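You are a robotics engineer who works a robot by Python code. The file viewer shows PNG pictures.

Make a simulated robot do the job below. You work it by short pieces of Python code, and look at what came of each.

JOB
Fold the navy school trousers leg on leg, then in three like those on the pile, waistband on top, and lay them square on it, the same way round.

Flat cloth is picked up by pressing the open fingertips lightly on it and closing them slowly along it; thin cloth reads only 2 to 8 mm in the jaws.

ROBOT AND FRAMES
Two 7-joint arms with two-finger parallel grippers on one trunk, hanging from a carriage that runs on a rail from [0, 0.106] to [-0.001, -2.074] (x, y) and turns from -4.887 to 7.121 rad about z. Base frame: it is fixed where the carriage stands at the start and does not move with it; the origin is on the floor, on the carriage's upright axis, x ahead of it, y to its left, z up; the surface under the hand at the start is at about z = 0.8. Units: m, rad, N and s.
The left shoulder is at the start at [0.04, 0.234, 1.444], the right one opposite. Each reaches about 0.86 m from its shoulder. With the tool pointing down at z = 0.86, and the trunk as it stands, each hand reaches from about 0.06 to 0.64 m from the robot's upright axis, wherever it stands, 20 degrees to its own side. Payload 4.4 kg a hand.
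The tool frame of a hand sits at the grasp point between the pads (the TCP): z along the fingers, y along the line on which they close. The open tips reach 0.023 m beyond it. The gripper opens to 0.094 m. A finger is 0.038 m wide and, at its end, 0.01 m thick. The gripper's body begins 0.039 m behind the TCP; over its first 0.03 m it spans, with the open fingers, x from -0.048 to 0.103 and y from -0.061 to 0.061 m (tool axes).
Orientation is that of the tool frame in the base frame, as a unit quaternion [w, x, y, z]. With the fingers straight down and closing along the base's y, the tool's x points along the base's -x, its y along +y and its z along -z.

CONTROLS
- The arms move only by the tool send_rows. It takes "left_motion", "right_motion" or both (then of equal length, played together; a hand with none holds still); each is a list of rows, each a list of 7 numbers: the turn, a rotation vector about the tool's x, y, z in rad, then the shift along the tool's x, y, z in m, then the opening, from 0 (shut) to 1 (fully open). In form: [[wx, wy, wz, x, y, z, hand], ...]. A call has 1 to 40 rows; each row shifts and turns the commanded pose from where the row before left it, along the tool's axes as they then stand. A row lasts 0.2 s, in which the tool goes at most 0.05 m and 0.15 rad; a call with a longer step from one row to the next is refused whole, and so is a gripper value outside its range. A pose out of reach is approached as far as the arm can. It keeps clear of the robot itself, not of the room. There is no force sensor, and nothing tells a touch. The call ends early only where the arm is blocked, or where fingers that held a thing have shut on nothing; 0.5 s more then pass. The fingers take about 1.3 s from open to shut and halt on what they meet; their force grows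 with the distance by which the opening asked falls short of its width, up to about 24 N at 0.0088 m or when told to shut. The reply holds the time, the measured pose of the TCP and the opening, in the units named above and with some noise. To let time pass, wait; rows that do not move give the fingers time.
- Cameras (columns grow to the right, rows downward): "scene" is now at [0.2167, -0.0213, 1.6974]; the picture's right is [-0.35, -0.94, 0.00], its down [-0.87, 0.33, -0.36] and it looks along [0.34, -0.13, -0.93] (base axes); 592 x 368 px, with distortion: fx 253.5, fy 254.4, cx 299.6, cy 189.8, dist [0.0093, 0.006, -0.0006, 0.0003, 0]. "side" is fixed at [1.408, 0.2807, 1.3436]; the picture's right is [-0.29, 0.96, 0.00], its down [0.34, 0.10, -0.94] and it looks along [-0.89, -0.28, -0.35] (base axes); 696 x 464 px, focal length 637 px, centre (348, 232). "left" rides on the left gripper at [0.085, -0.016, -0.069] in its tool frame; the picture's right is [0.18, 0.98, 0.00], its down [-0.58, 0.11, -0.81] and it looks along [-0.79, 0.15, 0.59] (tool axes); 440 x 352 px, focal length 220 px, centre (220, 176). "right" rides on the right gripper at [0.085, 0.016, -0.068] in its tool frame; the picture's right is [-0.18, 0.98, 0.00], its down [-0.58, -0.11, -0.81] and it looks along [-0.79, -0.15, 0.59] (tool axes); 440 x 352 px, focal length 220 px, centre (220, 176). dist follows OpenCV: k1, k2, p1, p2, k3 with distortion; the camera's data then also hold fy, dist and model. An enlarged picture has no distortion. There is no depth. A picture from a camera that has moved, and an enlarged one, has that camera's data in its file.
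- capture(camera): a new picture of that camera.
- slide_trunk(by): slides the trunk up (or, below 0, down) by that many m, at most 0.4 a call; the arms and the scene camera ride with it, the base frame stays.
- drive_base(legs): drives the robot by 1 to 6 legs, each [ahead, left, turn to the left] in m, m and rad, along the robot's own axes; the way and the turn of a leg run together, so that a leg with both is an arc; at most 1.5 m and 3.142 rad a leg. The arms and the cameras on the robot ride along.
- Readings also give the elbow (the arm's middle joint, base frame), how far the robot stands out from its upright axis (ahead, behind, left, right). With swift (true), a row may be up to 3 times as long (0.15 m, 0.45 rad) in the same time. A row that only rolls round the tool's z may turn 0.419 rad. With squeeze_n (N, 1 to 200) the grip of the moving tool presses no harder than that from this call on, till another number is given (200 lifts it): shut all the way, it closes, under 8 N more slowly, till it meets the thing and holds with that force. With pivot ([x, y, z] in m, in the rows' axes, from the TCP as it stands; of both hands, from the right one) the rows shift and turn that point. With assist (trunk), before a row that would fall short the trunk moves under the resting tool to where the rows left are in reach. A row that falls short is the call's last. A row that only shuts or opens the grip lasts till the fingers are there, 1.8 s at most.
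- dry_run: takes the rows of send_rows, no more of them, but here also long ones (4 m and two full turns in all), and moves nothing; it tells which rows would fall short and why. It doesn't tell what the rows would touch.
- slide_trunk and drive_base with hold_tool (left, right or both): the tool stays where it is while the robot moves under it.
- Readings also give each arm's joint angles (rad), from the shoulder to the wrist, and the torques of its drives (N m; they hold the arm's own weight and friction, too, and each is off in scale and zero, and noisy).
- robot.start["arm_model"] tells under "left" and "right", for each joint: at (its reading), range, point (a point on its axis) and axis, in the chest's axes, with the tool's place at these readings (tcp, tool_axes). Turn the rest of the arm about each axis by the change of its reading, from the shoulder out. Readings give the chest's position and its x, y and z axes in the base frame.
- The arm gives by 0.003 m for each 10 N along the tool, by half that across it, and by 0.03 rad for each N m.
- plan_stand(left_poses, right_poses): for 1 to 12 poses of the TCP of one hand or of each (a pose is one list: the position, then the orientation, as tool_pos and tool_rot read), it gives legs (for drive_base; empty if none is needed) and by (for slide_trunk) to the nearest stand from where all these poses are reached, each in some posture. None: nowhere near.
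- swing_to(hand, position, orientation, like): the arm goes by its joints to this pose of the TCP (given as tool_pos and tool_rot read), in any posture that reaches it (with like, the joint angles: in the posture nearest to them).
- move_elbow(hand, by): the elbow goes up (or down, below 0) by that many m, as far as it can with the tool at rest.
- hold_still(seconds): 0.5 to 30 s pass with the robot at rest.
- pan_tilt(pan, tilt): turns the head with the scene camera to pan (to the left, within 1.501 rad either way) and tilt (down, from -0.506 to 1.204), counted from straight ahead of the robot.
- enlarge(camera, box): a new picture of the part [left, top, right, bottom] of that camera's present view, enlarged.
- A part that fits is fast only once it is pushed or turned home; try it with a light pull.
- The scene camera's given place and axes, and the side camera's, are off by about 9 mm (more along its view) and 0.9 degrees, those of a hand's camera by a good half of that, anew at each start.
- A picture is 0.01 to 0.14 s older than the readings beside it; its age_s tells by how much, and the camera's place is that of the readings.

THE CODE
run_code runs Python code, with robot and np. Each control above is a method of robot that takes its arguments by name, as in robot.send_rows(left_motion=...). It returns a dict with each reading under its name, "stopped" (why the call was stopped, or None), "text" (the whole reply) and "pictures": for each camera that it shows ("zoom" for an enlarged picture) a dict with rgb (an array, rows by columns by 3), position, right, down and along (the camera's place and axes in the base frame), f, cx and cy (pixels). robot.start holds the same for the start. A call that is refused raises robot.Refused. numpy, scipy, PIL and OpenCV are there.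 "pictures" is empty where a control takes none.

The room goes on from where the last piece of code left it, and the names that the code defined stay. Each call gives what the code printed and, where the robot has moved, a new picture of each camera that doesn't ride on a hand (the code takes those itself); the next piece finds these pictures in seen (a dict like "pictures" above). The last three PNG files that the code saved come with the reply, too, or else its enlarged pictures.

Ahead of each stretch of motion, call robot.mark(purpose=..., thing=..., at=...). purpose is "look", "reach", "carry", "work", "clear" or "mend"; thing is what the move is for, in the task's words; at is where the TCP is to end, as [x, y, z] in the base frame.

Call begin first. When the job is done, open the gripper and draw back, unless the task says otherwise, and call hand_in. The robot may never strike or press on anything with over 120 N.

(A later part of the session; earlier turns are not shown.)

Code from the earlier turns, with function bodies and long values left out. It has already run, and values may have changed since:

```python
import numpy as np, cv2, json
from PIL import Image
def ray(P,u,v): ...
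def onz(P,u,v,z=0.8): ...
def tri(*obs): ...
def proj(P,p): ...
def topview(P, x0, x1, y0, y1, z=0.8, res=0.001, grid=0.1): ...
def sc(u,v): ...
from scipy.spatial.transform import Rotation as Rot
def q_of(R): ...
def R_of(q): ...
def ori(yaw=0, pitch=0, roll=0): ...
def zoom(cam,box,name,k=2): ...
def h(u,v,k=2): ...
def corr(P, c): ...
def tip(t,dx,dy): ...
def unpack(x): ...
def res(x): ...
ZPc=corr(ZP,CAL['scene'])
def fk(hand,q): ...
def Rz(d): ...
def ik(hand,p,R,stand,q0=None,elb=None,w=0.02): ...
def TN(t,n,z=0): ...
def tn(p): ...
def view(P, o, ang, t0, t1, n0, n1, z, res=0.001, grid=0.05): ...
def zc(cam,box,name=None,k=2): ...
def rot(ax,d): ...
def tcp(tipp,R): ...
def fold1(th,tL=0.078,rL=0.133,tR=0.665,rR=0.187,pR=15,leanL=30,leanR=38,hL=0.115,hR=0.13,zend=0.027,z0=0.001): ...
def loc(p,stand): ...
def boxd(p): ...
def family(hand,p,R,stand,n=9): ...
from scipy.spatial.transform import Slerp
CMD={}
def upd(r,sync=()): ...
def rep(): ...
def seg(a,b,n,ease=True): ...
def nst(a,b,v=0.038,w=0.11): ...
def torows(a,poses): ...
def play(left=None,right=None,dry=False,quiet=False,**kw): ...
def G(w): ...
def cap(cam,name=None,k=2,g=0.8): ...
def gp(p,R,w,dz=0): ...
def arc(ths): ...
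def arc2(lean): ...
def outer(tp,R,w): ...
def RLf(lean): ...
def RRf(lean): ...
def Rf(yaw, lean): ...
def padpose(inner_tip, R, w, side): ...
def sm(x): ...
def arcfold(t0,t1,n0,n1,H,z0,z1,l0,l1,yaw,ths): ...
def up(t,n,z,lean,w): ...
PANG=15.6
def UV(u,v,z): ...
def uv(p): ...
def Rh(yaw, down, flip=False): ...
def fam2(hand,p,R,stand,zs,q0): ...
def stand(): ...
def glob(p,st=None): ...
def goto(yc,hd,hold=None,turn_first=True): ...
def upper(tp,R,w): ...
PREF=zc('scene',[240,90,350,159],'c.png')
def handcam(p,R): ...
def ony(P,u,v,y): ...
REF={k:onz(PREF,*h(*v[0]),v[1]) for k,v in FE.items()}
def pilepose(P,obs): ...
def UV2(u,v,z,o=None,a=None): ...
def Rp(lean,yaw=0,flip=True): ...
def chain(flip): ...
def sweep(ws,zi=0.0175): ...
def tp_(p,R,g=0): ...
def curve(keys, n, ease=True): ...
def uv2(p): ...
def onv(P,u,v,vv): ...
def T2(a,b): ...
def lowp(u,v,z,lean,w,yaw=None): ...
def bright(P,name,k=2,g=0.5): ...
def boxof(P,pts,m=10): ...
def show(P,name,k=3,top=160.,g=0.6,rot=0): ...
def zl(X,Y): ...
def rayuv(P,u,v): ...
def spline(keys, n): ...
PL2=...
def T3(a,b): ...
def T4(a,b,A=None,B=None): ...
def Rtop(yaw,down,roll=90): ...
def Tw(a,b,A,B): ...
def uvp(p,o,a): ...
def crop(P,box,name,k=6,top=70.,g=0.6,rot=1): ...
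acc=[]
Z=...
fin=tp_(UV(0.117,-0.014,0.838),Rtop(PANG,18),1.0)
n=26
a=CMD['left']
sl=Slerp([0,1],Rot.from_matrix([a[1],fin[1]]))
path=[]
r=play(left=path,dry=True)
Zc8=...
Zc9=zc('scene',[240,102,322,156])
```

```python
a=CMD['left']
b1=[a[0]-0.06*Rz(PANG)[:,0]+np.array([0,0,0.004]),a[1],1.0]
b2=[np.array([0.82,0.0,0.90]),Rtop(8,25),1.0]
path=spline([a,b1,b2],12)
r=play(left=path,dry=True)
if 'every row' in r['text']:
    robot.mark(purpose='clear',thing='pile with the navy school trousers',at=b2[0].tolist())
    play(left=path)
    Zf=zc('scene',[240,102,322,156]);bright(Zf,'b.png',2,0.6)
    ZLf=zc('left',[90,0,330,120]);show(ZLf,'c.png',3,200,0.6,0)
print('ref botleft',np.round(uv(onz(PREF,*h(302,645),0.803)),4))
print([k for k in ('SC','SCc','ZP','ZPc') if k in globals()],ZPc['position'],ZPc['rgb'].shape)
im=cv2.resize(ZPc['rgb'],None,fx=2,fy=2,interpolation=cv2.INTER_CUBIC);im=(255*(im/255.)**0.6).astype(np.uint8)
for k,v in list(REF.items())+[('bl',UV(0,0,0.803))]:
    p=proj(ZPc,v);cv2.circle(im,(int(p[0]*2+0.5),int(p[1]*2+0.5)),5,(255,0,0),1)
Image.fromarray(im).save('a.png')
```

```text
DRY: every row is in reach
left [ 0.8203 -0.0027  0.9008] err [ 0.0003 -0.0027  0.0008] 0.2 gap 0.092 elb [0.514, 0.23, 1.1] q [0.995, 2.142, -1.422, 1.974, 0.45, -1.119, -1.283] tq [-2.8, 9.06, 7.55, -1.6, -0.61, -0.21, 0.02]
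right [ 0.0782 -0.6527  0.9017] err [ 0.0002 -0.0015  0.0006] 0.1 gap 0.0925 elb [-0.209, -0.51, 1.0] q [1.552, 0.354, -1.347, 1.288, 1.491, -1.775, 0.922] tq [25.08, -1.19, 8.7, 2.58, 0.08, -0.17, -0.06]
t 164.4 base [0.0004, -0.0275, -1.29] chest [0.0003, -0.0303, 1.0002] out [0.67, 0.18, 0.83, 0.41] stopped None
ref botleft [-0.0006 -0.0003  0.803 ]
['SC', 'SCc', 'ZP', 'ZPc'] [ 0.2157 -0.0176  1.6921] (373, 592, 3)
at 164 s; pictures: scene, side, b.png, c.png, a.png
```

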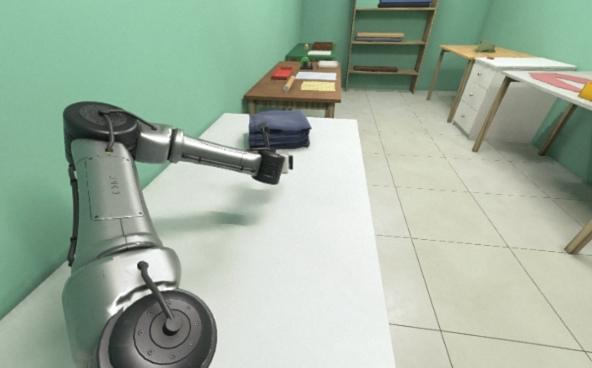

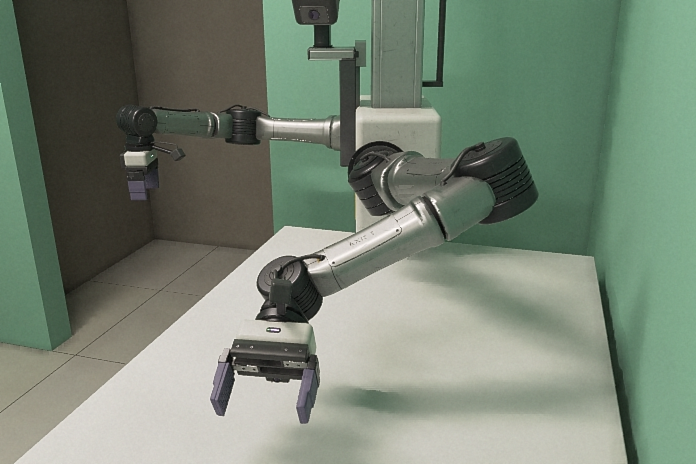

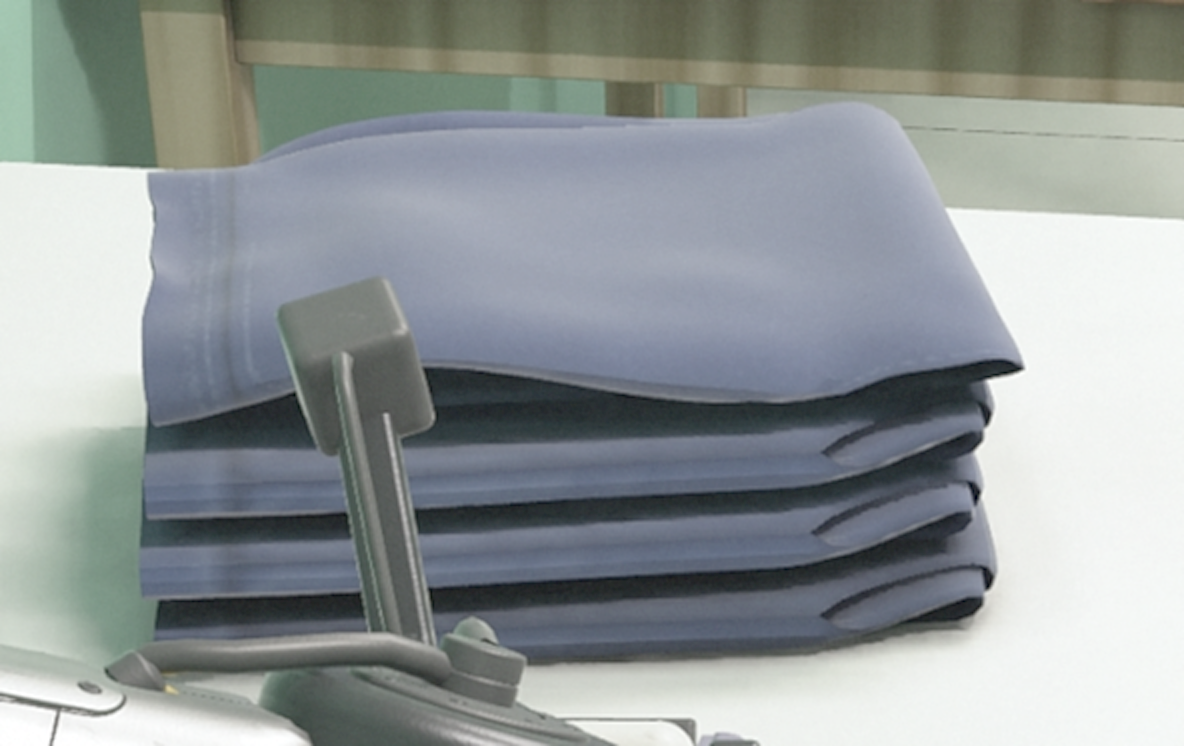

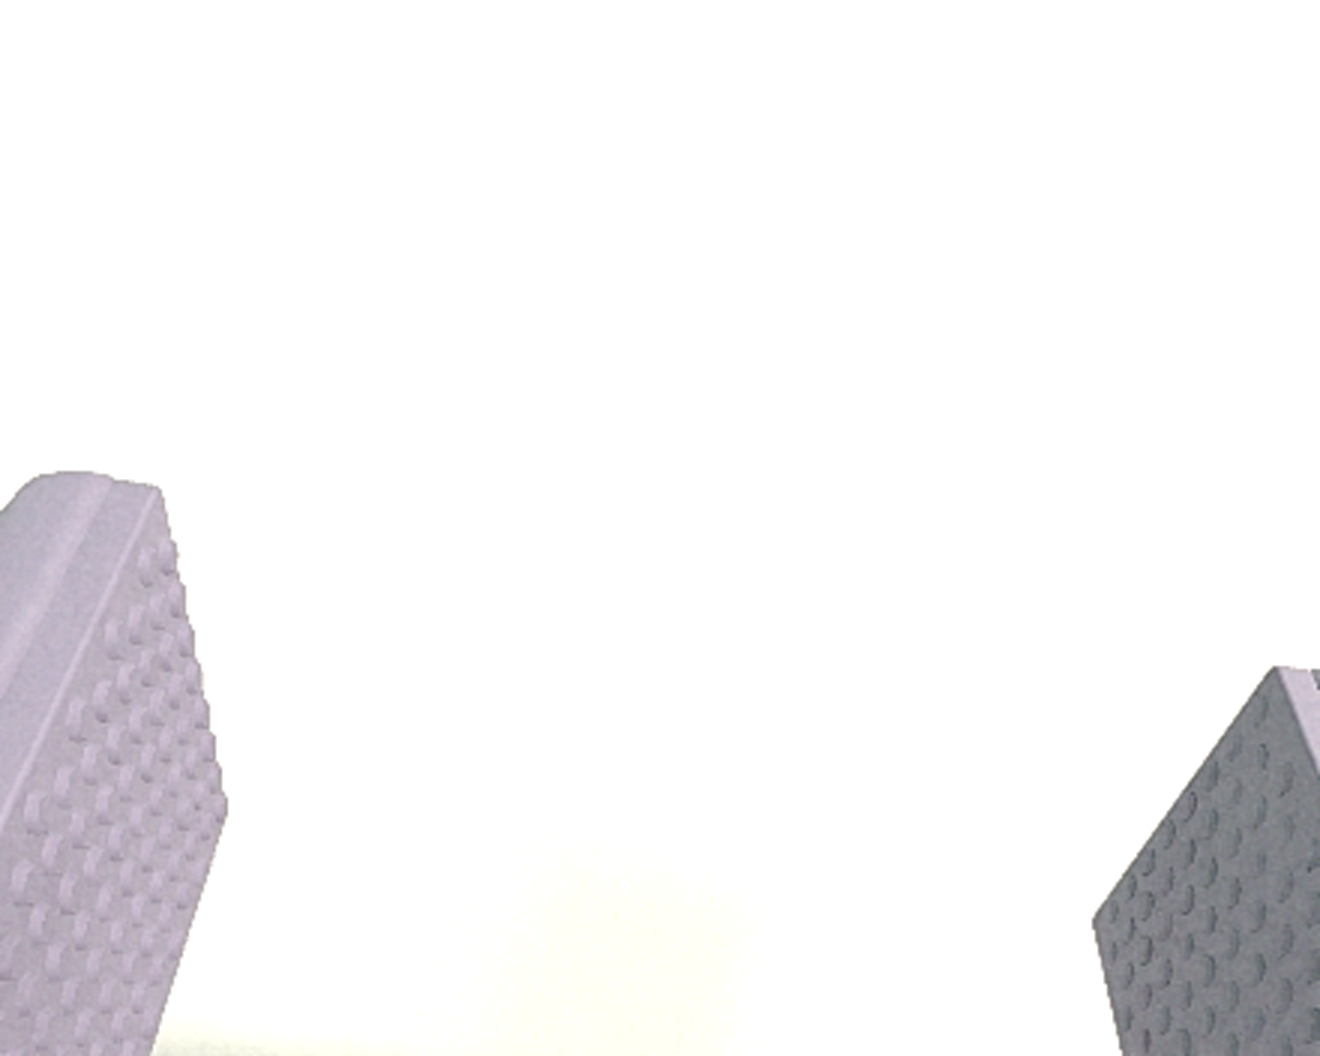

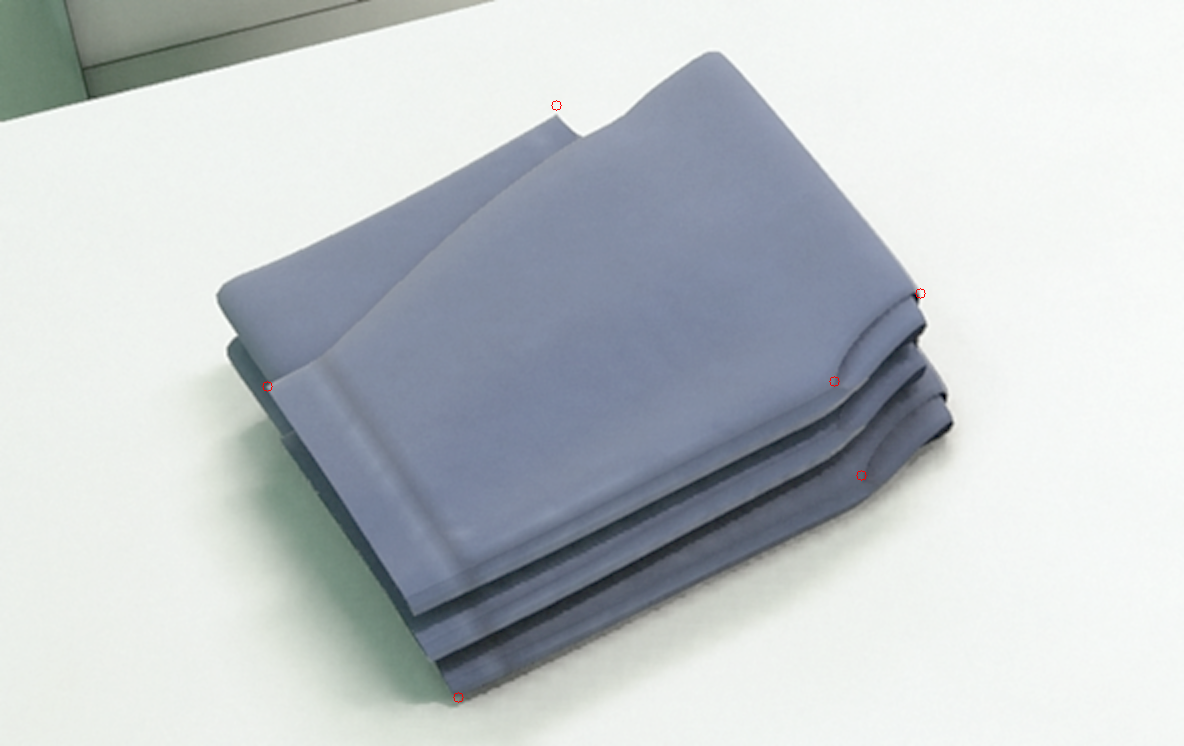

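```python
A=np.array([onz(PREF,*h(302,645),0.803),REF['crotch'],REF['botcrotch']])[:,:2]
B=np.array([onz(Zc9,*h(152,666),0.803),onz(Zf,*h(822,453),0.855),onz(Zf,*h(820,614),0.808)])[:,:2]
a=A-A.mean(0);b=B-B.mean(0);th=np.degrees(np.arctan2((a[:,0]*b[:,1]-a[:,1]*b[:,0]).sum(),(a*b).sum()));Rr=Rz(th)[:2,:2];t=B.mean(0)-Rr@A.mean(0)
c0=UV(0.127,0.105,0)[:2];d=Rr@c0+t-c0;print('turn',round(th,1),'centre shift',d,np.linalg.norm(d))
```

```text
turn 0.5 centre shift [-0.0152  0.018 ] 0.023572274249778827
at 164 s; pictures: none, as the robot has not moved
```

Request:
hand_in()

```text
Handed in.
```

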